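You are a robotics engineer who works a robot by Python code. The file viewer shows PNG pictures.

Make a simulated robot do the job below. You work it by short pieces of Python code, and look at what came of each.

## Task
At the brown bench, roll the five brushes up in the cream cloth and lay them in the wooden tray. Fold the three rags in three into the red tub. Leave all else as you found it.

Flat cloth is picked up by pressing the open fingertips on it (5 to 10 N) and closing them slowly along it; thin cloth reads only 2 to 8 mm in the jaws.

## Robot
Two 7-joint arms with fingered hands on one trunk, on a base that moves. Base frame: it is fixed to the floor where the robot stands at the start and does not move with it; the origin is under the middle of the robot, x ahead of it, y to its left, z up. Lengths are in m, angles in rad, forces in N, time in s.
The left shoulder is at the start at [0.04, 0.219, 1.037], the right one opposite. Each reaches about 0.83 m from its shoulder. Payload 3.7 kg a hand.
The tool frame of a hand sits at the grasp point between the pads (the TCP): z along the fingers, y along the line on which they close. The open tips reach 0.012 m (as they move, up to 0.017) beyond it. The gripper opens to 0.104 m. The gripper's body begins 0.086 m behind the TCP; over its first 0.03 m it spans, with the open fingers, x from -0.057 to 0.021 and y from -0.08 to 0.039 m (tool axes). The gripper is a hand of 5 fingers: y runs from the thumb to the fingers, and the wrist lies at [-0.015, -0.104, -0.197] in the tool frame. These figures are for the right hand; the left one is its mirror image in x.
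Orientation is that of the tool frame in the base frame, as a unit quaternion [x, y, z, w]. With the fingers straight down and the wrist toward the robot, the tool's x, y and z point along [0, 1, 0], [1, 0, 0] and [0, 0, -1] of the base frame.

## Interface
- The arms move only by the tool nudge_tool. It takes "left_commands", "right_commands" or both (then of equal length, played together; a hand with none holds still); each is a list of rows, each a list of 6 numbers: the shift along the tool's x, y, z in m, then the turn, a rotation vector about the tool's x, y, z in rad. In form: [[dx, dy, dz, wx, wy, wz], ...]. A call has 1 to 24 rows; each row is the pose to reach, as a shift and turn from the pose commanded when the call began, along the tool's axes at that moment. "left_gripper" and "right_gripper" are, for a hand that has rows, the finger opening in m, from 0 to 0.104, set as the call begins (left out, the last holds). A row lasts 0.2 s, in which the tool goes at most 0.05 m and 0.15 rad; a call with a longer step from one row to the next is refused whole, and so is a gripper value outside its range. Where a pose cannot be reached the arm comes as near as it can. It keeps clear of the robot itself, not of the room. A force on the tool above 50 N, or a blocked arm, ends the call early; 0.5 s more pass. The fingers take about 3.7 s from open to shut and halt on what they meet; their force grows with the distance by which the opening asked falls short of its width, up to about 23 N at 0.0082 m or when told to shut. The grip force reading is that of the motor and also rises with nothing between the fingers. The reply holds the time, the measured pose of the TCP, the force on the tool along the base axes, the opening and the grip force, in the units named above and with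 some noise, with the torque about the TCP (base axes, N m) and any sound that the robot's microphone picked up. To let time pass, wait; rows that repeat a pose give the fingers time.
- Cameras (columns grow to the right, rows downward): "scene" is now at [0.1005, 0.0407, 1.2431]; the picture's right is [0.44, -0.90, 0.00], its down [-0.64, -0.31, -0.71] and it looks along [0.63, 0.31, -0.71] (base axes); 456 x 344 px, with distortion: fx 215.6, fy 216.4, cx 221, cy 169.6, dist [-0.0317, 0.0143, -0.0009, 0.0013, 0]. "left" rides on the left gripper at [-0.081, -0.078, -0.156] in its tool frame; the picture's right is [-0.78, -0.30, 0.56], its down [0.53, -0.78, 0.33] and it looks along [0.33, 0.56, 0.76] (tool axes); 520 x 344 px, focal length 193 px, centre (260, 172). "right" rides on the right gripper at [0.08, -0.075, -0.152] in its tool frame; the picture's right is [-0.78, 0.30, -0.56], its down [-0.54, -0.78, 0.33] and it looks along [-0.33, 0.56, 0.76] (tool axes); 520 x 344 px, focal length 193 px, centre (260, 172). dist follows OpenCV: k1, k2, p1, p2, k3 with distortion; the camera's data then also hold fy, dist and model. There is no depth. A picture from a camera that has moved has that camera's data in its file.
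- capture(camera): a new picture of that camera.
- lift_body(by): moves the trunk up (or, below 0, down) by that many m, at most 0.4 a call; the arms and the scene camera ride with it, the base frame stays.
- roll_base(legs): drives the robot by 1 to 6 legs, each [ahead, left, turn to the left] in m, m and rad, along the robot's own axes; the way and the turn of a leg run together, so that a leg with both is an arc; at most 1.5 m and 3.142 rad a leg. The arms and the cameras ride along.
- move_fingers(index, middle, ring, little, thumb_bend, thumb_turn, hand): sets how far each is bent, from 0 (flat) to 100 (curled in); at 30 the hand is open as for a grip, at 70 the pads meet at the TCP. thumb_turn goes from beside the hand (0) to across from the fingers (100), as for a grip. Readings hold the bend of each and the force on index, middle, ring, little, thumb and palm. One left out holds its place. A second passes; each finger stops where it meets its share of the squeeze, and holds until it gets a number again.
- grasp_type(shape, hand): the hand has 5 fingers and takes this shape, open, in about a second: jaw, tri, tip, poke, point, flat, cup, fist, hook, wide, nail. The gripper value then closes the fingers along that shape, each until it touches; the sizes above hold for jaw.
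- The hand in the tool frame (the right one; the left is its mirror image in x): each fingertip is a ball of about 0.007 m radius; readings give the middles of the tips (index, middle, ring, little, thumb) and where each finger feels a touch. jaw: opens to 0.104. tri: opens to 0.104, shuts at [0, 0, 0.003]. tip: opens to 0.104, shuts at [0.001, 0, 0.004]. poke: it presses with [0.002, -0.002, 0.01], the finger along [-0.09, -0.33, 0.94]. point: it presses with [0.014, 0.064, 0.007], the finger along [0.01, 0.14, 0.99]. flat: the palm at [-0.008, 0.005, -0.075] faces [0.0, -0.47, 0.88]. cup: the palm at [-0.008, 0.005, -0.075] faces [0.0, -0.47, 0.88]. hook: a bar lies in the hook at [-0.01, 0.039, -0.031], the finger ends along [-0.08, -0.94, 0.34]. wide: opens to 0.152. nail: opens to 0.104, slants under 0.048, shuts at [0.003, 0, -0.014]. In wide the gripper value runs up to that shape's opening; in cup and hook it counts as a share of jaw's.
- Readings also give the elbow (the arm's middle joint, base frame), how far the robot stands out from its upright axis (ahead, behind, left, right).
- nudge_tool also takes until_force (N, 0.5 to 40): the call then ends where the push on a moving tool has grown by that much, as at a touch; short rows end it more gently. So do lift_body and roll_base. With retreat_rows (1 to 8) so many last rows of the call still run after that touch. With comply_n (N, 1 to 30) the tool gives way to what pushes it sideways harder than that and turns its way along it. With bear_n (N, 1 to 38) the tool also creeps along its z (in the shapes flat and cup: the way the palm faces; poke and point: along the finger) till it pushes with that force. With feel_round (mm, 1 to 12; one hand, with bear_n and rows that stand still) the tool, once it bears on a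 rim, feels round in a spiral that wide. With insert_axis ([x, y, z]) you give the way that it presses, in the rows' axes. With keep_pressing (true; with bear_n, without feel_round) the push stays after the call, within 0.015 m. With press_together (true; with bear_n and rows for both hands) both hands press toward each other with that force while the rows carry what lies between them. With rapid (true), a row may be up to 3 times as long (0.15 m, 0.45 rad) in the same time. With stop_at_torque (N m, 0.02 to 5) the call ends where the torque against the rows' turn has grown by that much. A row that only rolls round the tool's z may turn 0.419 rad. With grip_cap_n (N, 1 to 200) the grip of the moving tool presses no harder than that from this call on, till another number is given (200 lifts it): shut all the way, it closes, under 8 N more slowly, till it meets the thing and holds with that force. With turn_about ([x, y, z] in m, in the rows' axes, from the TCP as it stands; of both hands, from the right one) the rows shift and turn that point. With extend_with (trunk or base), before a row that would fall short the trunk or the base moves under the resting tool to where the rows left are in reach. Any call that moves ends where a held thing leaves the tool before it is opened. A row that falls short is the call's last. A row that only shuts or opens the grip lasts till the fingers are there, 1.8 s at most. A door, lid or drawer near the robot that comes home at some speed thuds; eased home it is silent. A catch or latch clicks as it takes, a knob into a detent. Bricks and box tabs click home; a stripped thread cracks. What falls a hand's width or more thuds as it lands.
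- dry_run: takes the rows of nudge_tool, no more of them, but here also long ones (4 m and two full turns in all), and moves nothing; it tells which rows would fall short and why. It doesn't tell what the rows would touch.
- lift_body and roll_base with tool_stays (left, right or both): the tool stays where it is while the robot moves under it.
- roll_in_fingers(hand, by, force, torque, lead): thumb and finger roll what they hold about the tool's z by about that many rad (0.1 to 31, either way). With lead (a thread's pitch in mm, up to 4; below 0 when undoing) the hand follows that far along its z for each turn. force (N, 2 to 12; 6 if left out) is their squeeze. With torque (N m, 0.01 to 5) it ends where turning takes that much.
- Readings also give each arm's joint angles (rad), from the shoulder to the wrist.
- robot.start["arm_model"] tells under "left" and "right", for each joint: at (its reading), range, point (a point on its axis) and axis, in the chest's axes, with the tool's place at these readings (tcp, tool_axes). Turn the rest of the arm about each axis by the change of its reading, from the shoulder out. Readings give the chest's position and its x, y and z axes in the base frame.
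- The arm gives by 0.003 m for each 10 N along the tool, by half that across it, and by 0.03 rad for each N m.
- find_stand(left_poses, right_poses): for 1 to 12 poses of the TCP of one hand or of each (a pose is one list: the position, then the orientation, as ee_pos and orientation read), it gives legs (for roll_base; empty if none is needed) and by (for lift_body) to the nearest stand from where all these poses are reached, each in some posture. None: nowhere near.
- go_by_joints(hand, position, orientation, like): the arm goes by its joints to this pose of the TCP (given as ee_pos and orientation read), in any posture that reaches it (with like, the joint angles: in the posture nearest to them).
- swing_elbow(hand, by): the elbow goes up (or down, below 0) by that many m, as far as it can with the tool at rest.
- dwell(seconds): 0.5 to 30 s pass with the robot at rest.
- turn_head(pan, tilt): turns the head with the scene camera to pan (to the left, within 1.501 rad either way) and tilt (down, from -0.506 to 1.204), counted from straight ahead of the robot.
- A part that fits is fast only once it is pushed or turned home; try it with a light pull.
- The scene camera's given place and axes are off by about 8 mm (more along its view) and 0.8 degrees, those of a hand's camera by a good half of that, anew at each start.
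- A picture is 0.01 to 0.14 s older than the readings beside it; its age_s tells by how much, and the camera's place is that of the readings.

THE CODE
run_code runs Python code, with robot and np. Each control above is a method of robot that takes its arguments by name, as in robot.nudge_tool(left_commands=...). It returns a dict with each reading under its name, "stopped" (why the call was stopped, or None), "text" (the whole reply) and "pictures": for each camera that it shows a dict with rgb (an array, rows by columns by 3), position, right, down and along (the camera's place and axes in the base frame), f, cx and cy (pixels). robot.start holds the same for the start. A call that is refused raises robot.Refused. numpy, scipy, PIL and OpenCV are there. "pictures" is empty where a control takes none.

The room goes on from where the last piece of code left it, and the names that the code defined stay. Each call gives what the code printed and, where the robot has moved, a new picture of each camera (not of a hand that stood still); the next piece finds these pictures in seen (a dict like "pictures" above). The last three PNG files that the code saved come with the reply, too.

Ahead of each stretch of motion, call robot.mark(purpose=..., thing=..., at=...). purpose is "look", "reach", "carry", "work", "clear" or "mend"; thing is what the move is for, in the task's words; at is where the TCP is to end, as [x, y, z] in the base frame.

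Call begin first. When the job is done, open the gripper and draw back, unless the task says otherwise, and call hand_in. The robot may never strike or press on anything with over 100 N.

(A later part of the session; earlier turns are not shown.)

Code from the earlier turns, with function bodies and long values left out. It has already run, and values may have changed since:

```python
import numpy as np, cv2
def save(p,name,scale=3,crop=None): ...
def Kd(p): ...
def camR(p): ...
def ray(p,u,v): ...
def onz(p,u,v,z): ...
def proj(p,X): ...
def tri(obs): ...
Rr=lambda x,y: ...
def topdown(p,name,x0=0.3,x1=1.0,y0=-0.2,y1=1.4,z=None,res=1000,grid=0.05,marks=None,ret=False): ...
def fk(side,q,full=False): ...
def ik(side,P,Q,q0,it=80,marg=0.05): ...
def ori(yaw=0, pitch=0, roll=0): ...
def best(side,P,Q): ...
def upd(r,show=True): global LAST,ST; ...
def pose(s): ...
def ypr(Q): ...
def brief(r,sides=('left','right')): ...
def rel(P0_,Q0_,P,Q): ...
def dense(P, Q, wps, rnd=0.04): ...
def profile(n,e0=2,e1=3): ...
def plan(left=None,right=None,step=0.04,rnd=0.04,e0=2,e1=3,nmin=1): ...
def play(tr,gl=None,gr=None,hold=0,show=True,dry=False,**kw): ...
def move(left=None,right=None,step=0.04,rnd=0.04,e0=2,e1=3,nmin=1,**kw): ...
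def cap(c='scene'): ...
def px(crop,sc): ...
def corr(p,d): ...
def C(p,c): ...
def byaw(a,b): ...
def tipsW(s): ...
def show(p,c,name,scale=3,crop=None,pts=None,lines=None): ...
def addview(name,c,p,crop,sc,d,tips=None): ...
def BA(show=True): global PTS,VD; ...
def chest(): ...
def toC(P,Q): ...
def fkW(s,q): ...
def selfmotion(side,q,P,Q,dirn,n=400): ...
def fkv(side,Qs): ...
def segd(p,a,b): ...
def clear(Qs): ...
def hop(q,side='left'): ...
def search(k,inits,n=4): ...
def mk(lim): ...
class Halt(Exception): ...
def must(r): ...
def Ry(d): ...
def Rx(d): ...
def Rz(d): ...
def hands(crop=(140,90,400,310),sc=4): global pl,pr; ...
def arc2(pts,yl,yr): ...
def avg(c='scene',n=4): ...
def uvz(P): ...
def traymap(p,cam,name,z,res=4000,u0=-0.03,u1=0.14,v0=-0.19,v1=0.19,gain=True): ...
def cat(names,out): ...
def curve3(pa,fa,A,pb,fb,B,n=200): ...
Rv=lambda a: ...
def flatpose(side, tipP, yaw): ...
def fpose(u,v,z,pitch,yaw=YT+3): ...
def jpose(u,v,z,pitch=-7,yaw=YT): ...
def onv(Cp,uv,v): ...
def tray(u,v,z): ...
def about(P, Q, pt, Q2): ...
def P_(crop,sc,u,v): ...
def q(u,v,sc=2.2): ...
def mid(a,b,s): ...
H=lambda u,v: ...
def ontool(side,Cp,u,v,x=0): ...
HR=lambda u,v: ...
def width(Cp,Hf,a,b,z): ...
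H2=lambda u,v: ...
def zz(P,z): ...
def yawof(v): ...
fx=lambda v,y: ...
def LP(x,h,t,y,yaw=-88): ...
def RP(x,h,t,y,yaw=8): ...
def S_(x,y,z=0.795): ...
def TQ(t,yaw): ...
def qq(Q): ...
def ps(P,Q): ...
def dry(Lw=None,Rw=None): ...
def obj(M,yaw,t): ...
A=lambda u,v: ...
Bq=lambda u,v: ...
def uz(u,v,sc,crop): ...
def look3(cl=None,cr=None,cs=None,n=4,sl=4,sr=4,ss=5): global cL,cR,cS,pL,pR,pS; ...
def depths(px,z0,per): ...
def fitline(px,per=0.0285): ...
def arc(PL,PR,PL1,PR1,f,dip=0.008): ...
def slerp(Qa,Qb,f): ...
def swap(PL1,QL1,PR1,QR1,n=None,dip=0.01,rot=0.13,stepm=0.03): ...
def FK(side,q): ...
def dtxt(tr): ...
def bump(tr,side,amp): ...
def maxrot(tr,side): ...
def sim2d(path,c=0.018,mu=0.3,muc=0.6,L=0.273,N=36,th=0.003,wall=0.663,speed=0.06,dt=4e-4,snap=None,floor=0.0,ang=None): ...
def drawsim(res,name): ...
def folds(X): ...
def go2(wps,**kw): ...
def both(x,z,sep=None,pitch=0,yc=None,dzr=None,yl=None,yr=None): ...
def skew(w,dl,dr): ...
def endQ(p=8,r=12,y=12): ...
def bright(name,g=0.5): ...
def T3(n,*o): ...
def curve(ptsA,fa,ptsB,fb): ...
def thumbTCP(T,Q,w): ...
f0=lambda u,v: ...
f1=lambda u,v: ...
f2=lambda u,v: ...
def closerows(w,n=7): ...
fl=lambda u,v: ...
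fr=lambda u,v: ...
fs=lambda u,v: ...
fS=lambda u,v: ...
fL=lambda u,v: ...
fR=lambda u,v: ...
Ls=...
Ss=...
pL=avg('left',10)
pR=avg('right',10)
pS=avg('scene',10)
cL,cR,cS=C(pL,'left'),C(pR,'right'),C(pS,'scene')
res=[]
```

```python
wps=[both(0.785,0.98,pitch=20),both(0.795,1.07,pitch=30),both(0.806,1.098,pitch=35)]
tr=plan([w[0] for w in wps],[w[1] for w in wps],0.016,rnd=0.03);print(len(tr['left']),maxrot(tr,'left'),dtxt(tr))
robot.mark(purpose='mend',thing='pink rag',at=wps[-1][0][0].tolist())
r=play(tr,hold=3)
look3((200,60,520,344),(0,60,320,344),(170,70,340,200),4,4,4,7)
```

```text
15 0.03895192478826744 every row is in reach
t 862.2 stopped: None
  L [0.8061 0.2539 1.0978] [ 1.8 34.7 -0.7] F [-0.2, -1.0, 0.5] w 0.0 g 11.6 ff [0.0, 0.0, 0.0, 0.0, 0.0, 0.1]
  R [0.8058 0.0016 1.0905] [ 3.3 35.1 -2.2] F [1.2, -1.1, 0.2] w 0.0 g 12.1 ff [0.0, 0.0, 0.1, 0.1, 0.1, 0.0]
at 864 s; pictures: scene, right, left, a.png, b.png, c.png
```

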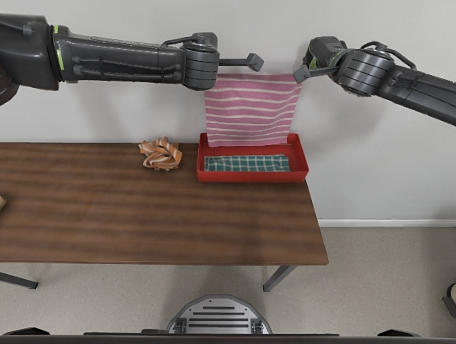

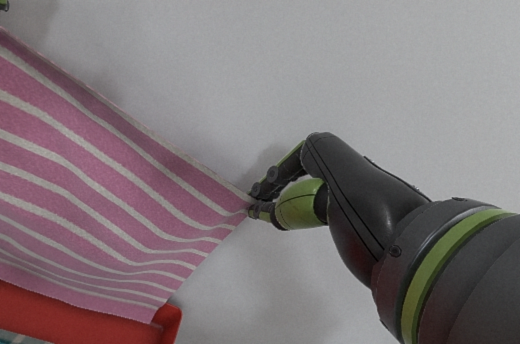

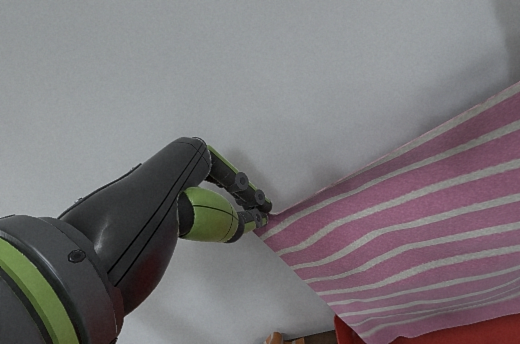

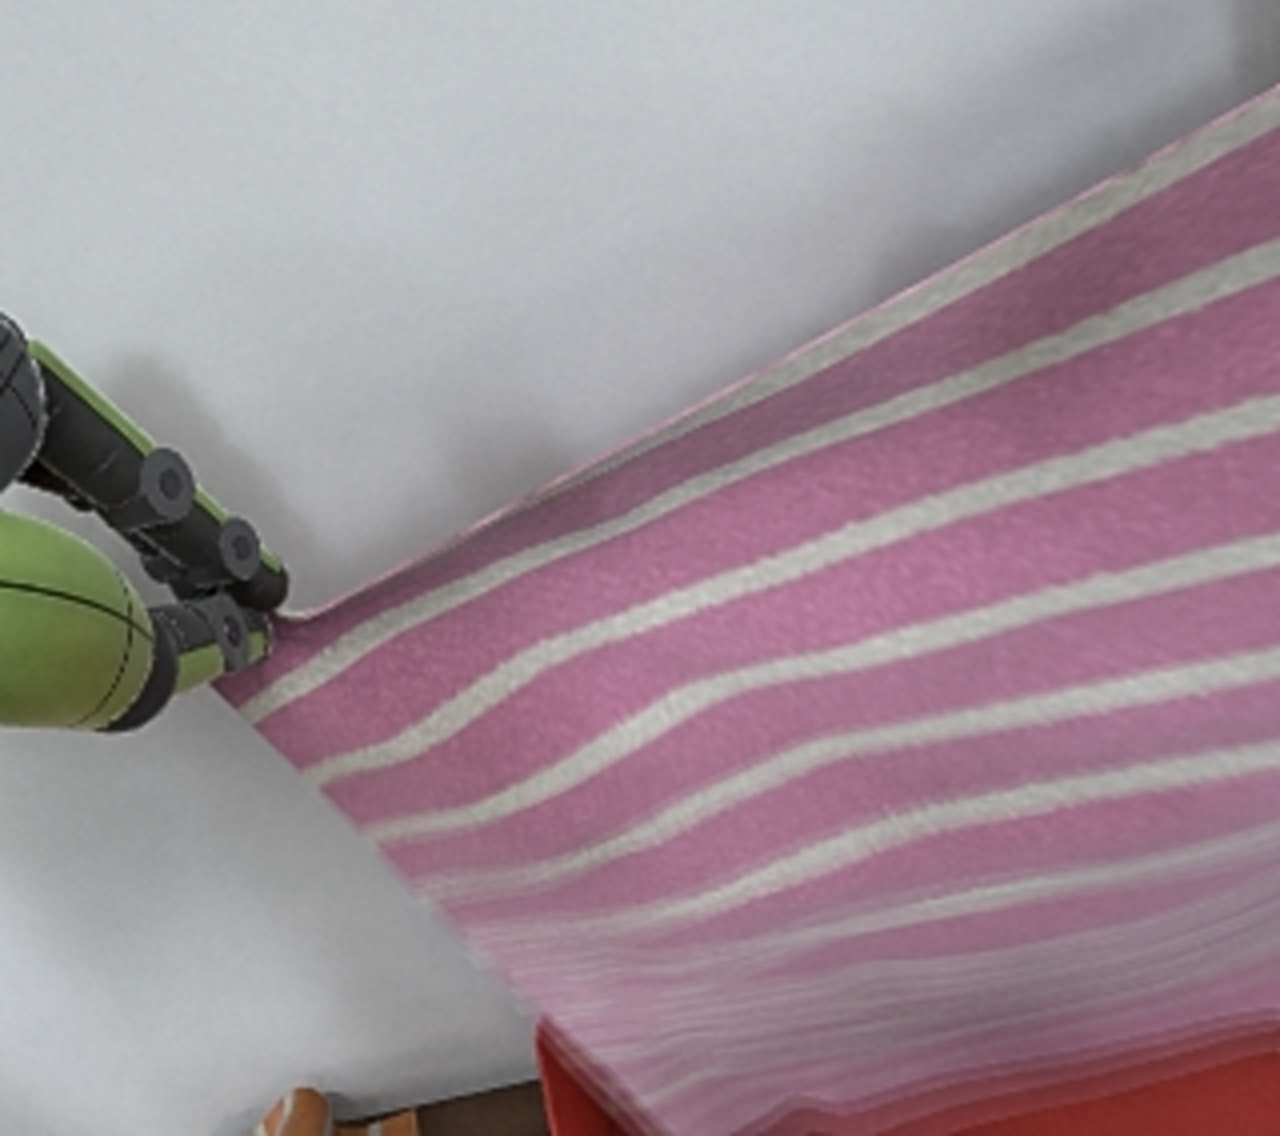

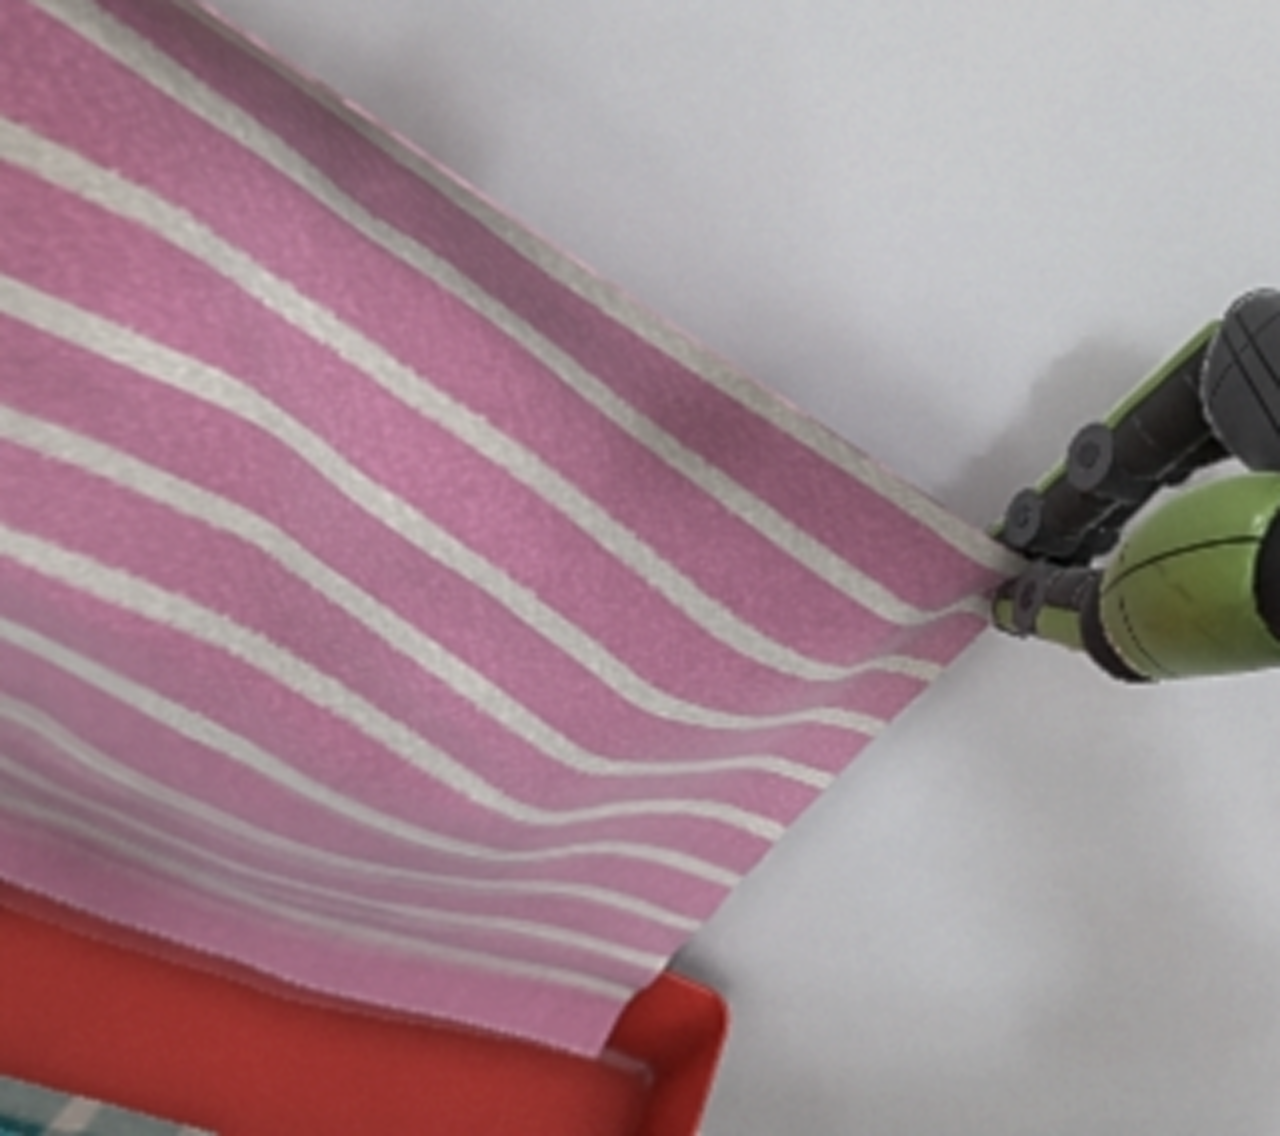

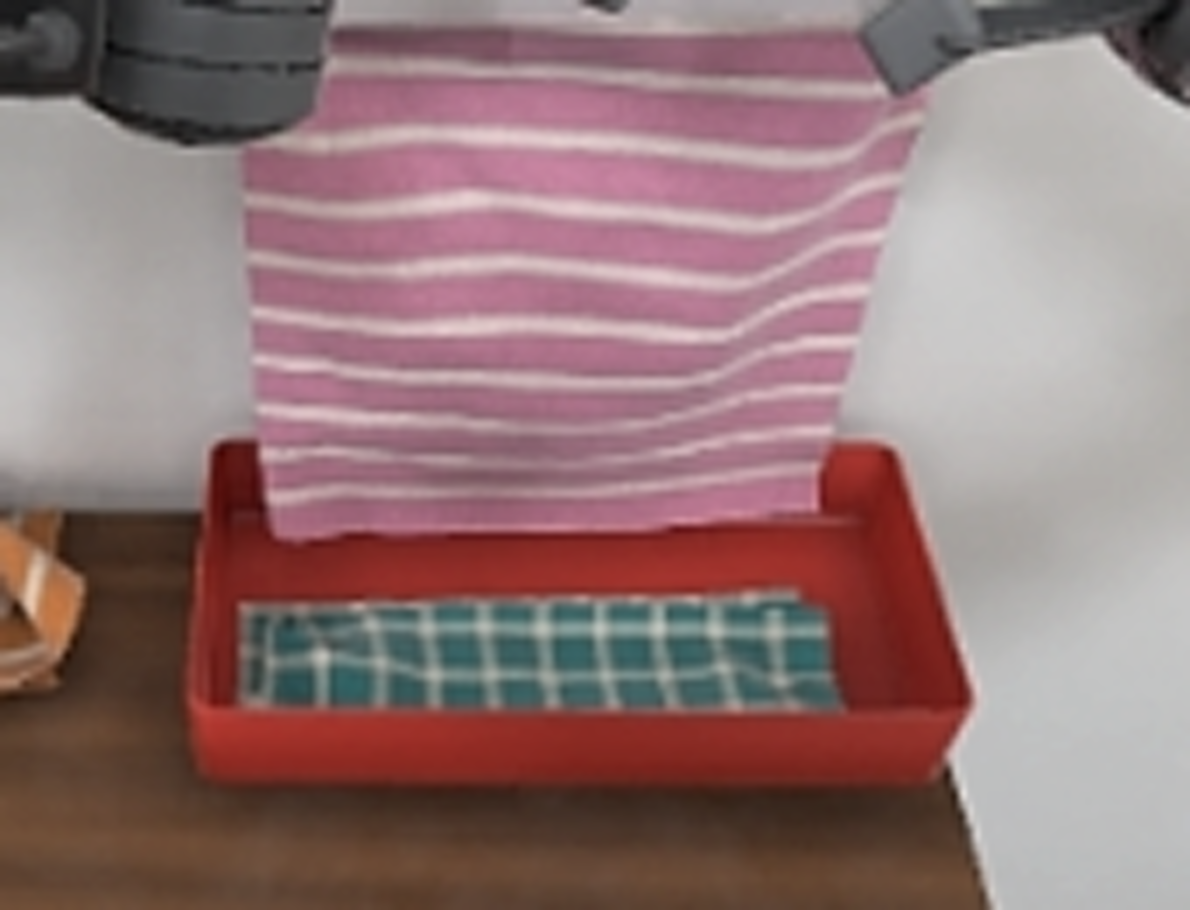

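```python
look3((300,240,520,344),(0,240,220,344),(195,115,315,185),6,6,6,10)
```

```text
at 864 s; pictures: a.png, b.png, c.png
```

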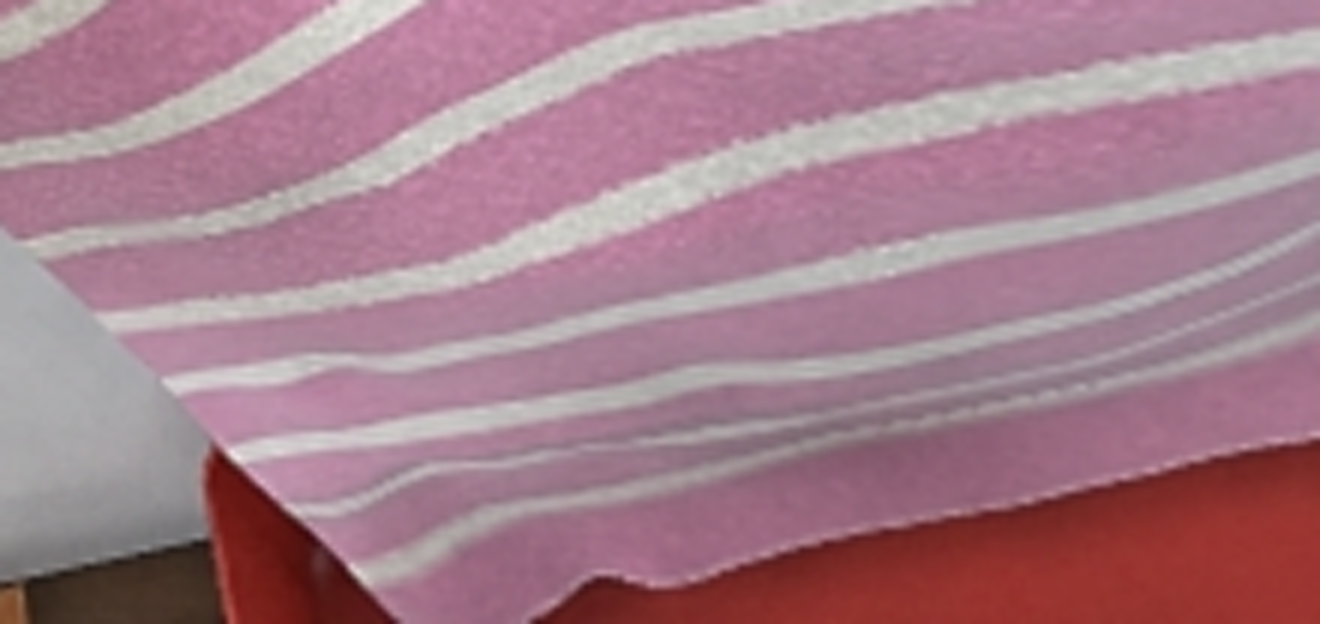

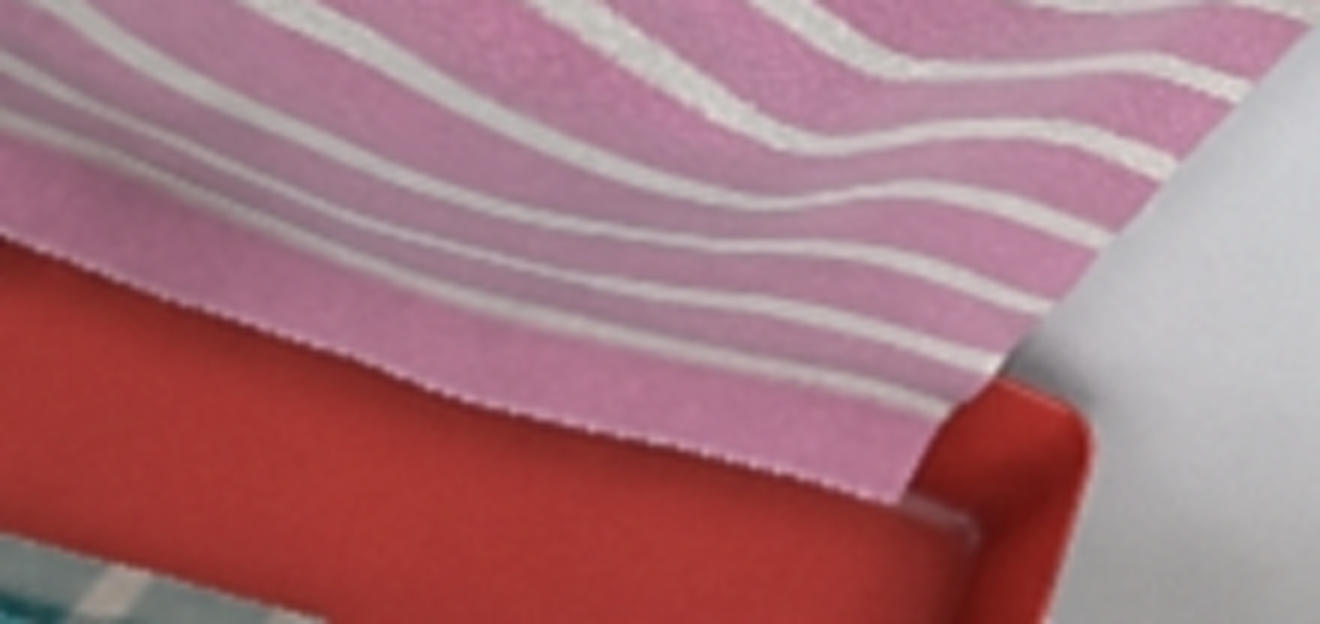

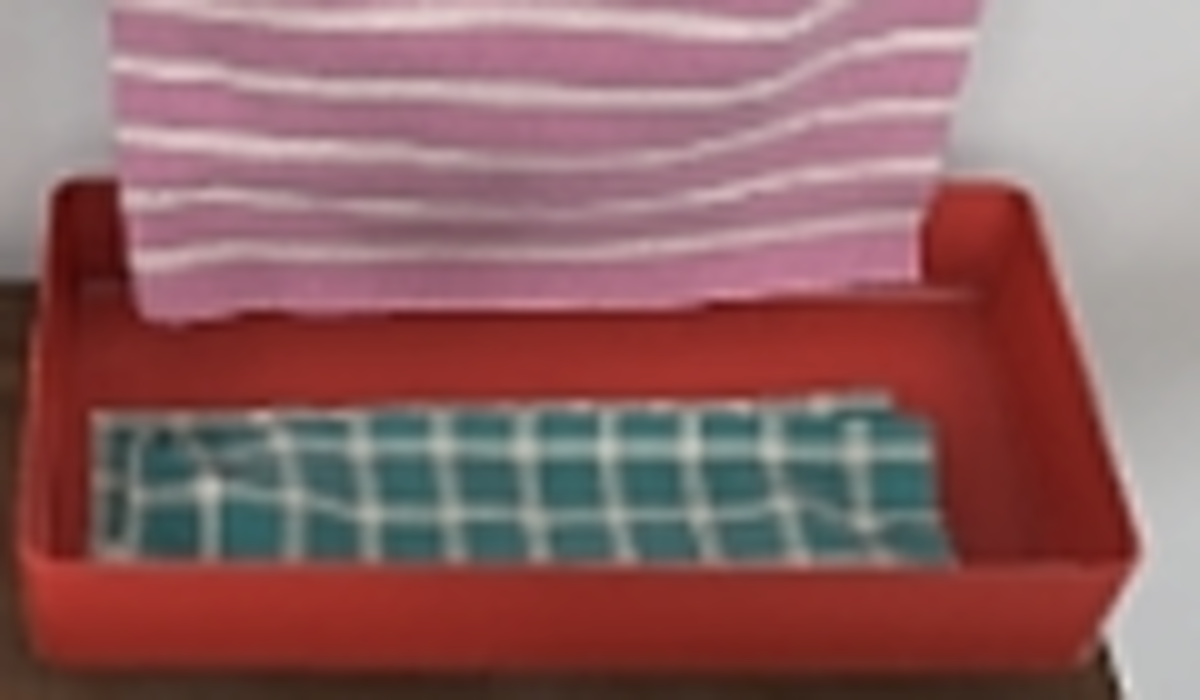

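```python
fS=lambda u,v:(cS,*uz(u,v,10,(195,115)))
fL=lambda u,v:(cL,*uz(u,v,6,(300,240)))
fR=lambda u,v:(cR,*uz(u,v,6,(0,240)))
print('right ends 7,8,9,hem')
for a,b in zip([(952,105),(938,163),(922,215),(918,283)],[(1048,310),(997,366),(948,412),(897,503)]):T3('',fS(*a),fR(*b))
print('left ends')
for a,b in zip([(116,134),(124,200),(135,262)],[(230,453),(305,513),(372,578)]):T3('',fS(*a),fL(*b))
T3('notch',fS(245,317),fL(603,576))
Rc={7:[(50,0),(150,75),(300,148),(450,200),(600,232),(750,247),(880,257),(1048,310)],8:[(0,65),(150,140),(300,207),(450,255),(600,287),(750,305),(997,366)],9:[(0,118),(150,175),(300,245),(450,297),(600,332),(750,365),(948,412)],10:[(0,233),(150,295),(300,342),(450,398),(600,432),(750,465),(897,503)]}
Sc={7:[(450,157),(550,166),(650,161),(750,137)],8:[(450,211),(550,216),(650,207),(750,188)],9:[(450,257),(550,257),(650,252),(750,240)],10:[(450,310),(550,307),(650,308),(750,298)]}
for k in Rc:print(k);curve(Sc[k],fS,Rc[k],fR)
print('hem L');curve([(300,314),(380,311),(450,310),(550,307)],fS,[(603,576),(670,588),(800,548),(1000,507),(1150,472),(1320,437)],fL)
T3('teal far corner R',fS(890,393),fR(330,620))
for p in [(95,412),(300,410),(500,403),(700,398),(890,393)]:print(onz(*fS(*p),0.787).round(4))
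```

```text
right ends 7,8,9,hem
 [ 0.8321 -0.0133  0.8794] [0.0001, 0.0001]
 [ 0.8324 -0.0149  0.8524] [0.0004, 0.0004]
 [ 0.8337 -0.0154  0.8258] [0.0008, 0.0008]
 [ 0.8253 -0.0193  0.799 ] [0.0004, 0.0004]
left ends
 [0.8151 0.2786 0.8801] [0.0011, 0.0011]
 [0.8162 0.2768 0.8477] [0.0003, 0.0003]
 [0.813  0.274  0.8202] [0.0003, 0.0003]
notch [0.8212 0.2319 0.7819] [0.002, 0.002]
7
   (450, 157) [0.8062 0.1633 0.8774] 0.0001 0.82
   (550, 166) [0.806  0.1287 0.8737] 0.0001 2.18
   (650, 161) [0.8122 0.0931 0.8705] 0.0001 3.56
   (750, 137) [0.8188 0.0585 0.8759] 0.0 4.85
8
   (450, 211) [0.8133 0.1606 0.8456] 0.0 0.92
   (550, 216) [0.8139 0.1248 0.8429] 0.0001 2.21
   (650, 207) [0.8173 0.0888 0.8443] 0.0 3.49
   (750, 188) [0.8241 0.0527 0.8474] 0.0 4.74
9
   (450, 257) [0.8258 0.1576 0.8107] 0.0001 1.12
   (550, 257) [0.8231 0.1208 0.8135] 0.0 2.29
   (650, 252) [0.826  0.0835 0.8136] 0.0001 3.49
   (750, 240) [0.8312 0.0457 0.8149] 0.0001 4.66
10
   (450, 310) [0.8156 0.1568 0.7931] 0.0001 0.64
   (550, 307) [0.8156 0.1194 0.795 ] 0.0 1.93
   (650, 308) [0.8166 0.0817 0.7937] 0.0001 3.11
   (750, 298) [0.8202 0.044  0.7957] 0.0001 4.27
hem L
   (300, 314) [0.8102 0.2132 0.7962] 0.0 1.05
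   (380, 311) [0.813  0.1833 0.7951] 0.0001 2.06
   (450, 310) [0.8129 0.157  0.7959] 0.0001 2.73
   (550, 307) [0.813  0.1199 0.7977] 0.0 3.98
teal far corner R [0.727  0.0518 0.873 ] [0.0314, 0.0314]
[0.7694 0.288  0.787 ]
[0.7708 0.2133 0.787 ]
[0.7747 0.14   0.787 ]
[0.7776 0.0664 0.787 ]
[ 0.7805 -0.0041  0.787 ]
at 864 s; pictures: none, as the robot has not moved
```

```python
wps=[both(0.797,1.088,pitch=32),both(0.765,1.084,pitch=24),both(0.738,1.079,pitch=14)]
tr=plan([w[0] for w in wps],[w[1] for w in wps],0.007,rnd=0.012);print(len(tr['left']),maxrot(tr,'left'),dtxt(tr))
robot.mark(purpose='work',thing='pink rag',at=wps[-1][0][0].tolist())
r=play(tr,hold=2)
look3((280,150,520,330),(0,170,240,330),(195,110,315,185),4,5,5,10)
```

```text
20 0.01956546379561991 every row is in reach
t 868.4 stopped: None
  L [0.7384 0.2544 1.0784] [ 2.2 14.5 -0.4] F [0.2, -0.5, 0.6] w 0.0 g 12.0 ff [0.0, 0.0, 0.1, 0.0, 0.1, 0.0]
  R [0.7386 0.0012 1.0723] [ 3.9 14.1 -1.1] F [1.3, -0.6, 0.3] w 0.0 g 11.4 ff [0.0, 0.0, 0.0, 0.1, 0.0, 0.1]
at 869 s; pictures: scene, right, left, a.png, b.png, c.png
```

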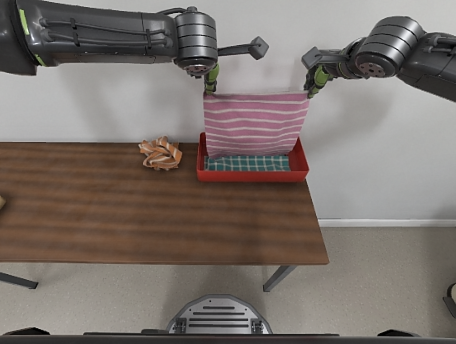

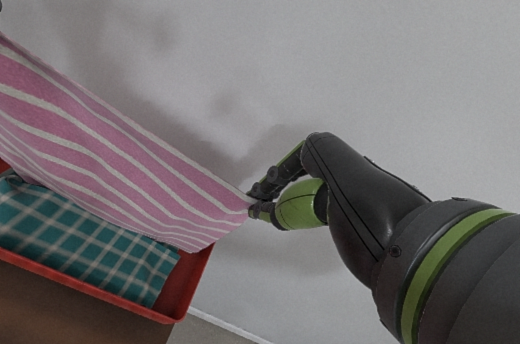

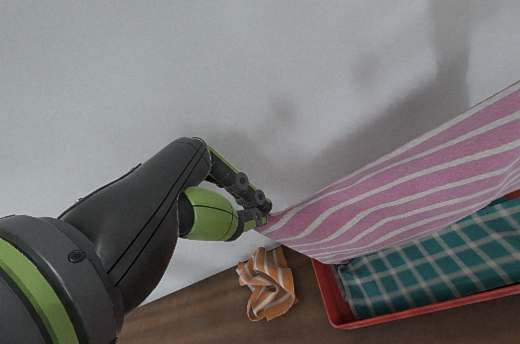

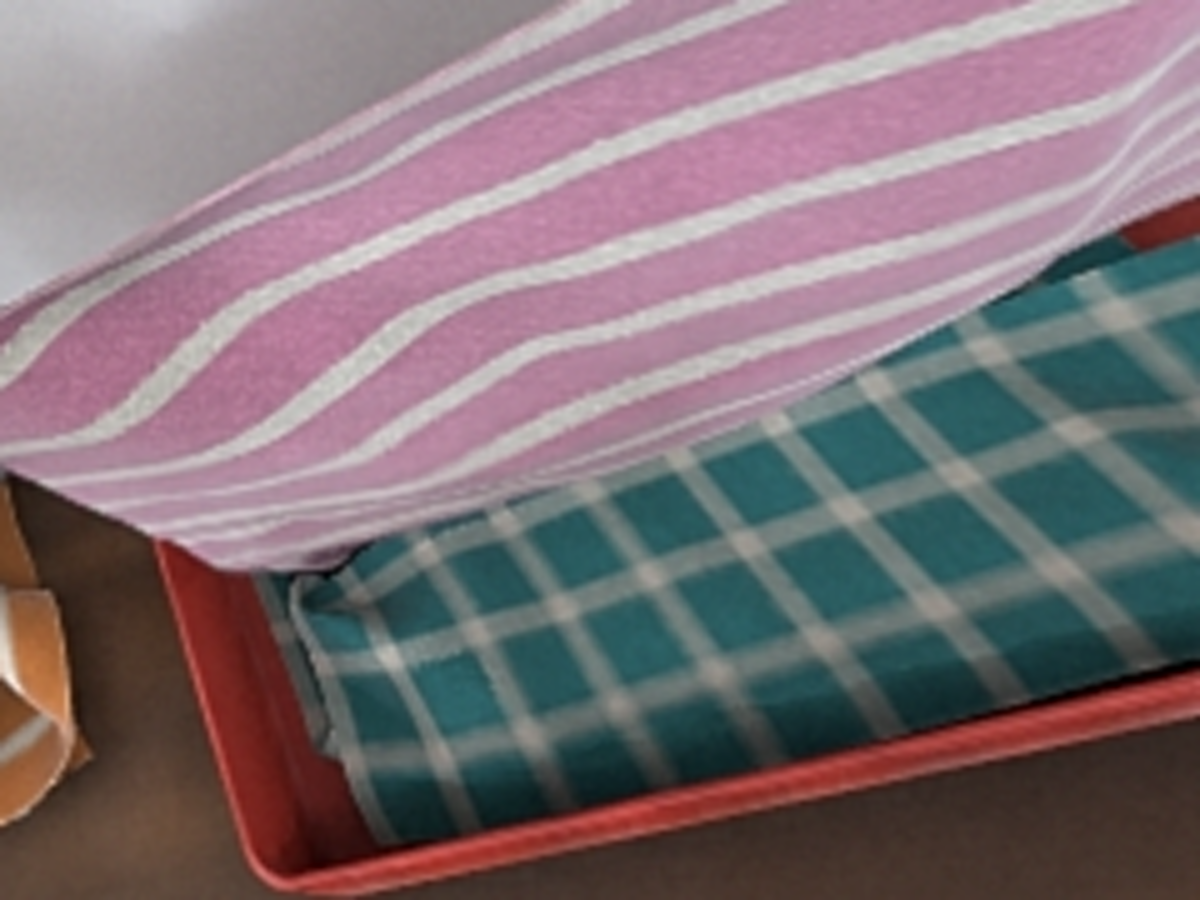

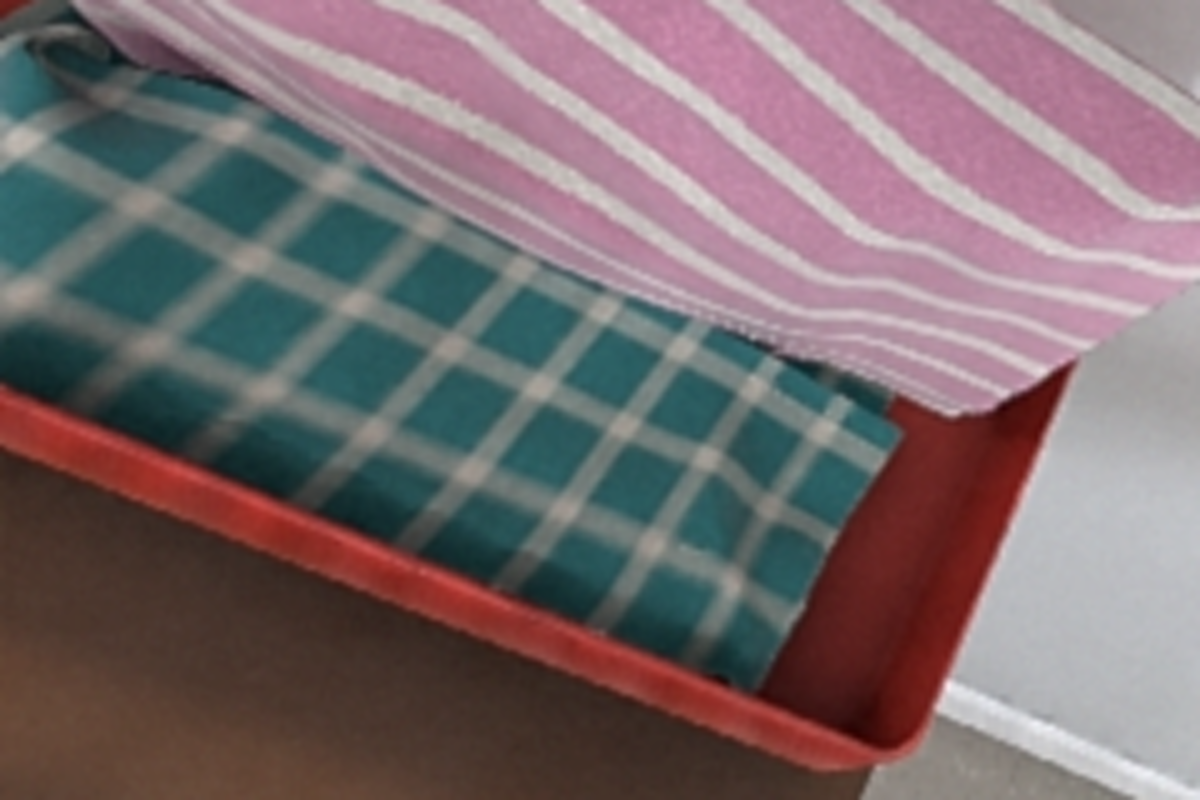

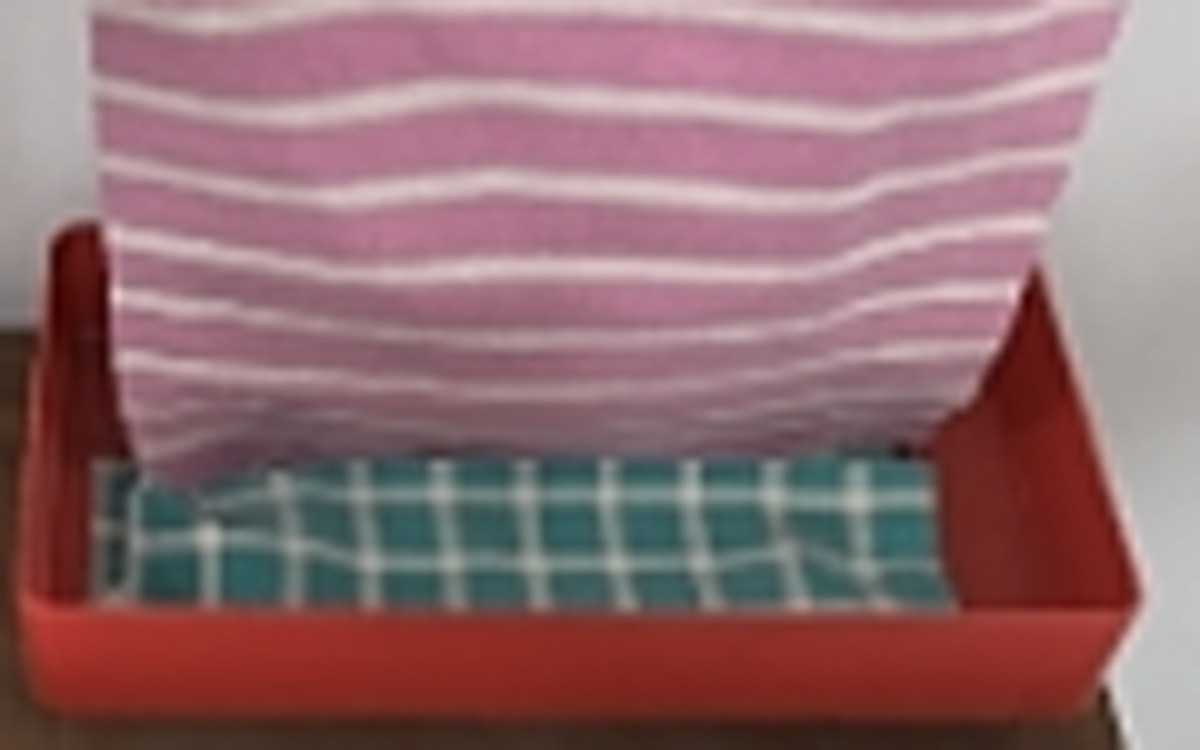

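```python
res=[];zt=0.791;L=0.294
def rep(X):
    dx=np.diff(X[:,0]);k=[i+1 for i in range(len(dx)-1) if dx[i]*dx[i+1]<0];return [(round(i/(len(X)-1),2),round(float(X[i,0]),3)) for i in k],round(float(X[-1,0]),3)
for c in (0.019,0.024):
  for rest in ([(0.69,1.0),(0.775,0.915),(0.776,0.897),(0.70,0.856)],[(0.69,1.0),(0.778,0.925),(0.78,0.895),(0.70,0.856)],[(0.695,1.01),(0.78,0.925),(0.782,0.89),(0.70,0.856)]):
    path=[(0.776,L+0.006),(0.774,L+0.0005),(0.738,1.079-zt),(0.715,1.064-zt),(0.695,1.035-zt)]+[(x,z-zt) for x,z in rest];path.append(path[-1])
    out=sim2d(path,c=c,L=L,N=36,mu=1.2,wall=0.666);print(c,rest,rep(out[-1]));res.append(out)
drawsim(res,'a.png')
```

```text
0.019 [(0.69, 1.0), (0.775, 0.915), (0.776, 0.897), (0.7, 0.856)] ([(0.31, 0.766), (0.67, 0.674)], 0.766)
0.019 [(0.69, 1.0), (0.778, 0.925), (0.78, 0.895), (0.7, 0.856)] ([(0.36, 0.769), (0.69, 0.68)], 0.766)
0.019 [(0.695, 1.01), (0.78, 0.925), (0.782, 0.89), (0.7, 0.856)] ([(0.36, 0.769), (0.69, 0.681)], 0.766)
0.024 [(0.69, 1.0), (0.775, 0.915), (0.776, 0.897), (0.7, 0.856)] ([(0.28, 0.76), (0.64, 0.667)], 0.764)
0.024 [(0.69, 1.0), (0.778, 0.925), (0.78, 0.895), (0.7, 0.856)] ([(0.28, 0.764), (0.67, 0.671)], 0.764)
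0.024 [(0.695, 1.01), (0.78, 0.925), (0.782, 0.89), (0.7, 0.856)] ([(0.31, 0.765), (0.67, 0.671)], 0.764)
at 869 s; pictures: a.png
```

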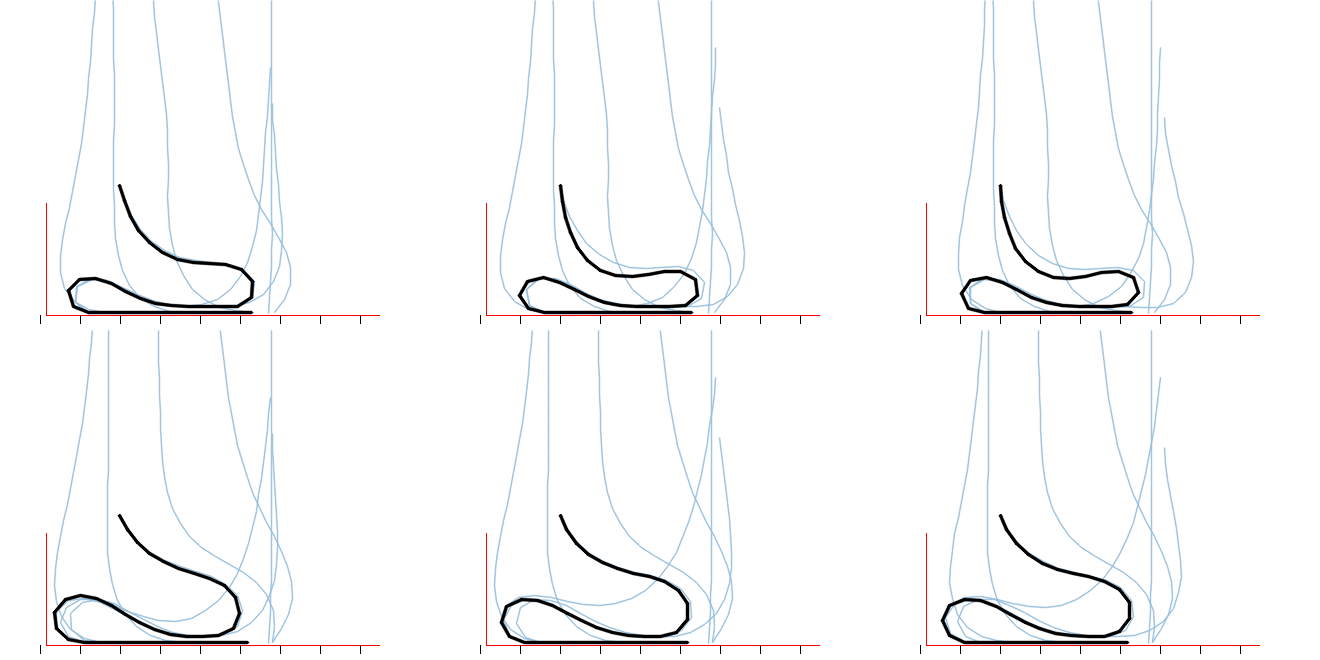

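```python
wps=[both(0.708,1.067,pitch=3),both(0.688,1.042,pitch=-5),both(0.691,1.006,pitch=-8)]
tr=plan([w[0] for w in wps],[w[1] for w in wps],0.008,rnd=0.015);print(len(tr['left']),maxrot(tr,'left'),dtxt(tr))
robot.mark(purpose='work',thing='pink rag',at=wps[-1][0][0].tolist())
r=play(tr,hold=2)
look3((250,40,520,260),(0,30,280,260),(195,110,315,185),4,5,5,10)
```

```text
20 0.023786174651337734 every row is in reach
t 873.6 stopped: None
  L [0.6904 0.2544 1.0065] [ 1.8 -8.1  0.1] F [-0.3, 0.2, 0.8] w 0.0 g 11.9 ff [0.1, 0.0, 0.0, 0.0, 0.0, 0.0]
  R [0.6899 0.0019 0.9989] [ 3.9 -7.9  0.5] F [0.6, -0.1, 0.2] w 0.0 g 11.9 ff [0.0, 0.0, 0.0, 0.0, 0.1, 0.0]
at 874 s; pictures: scene, right, left, a.png, b.png, c.png
```

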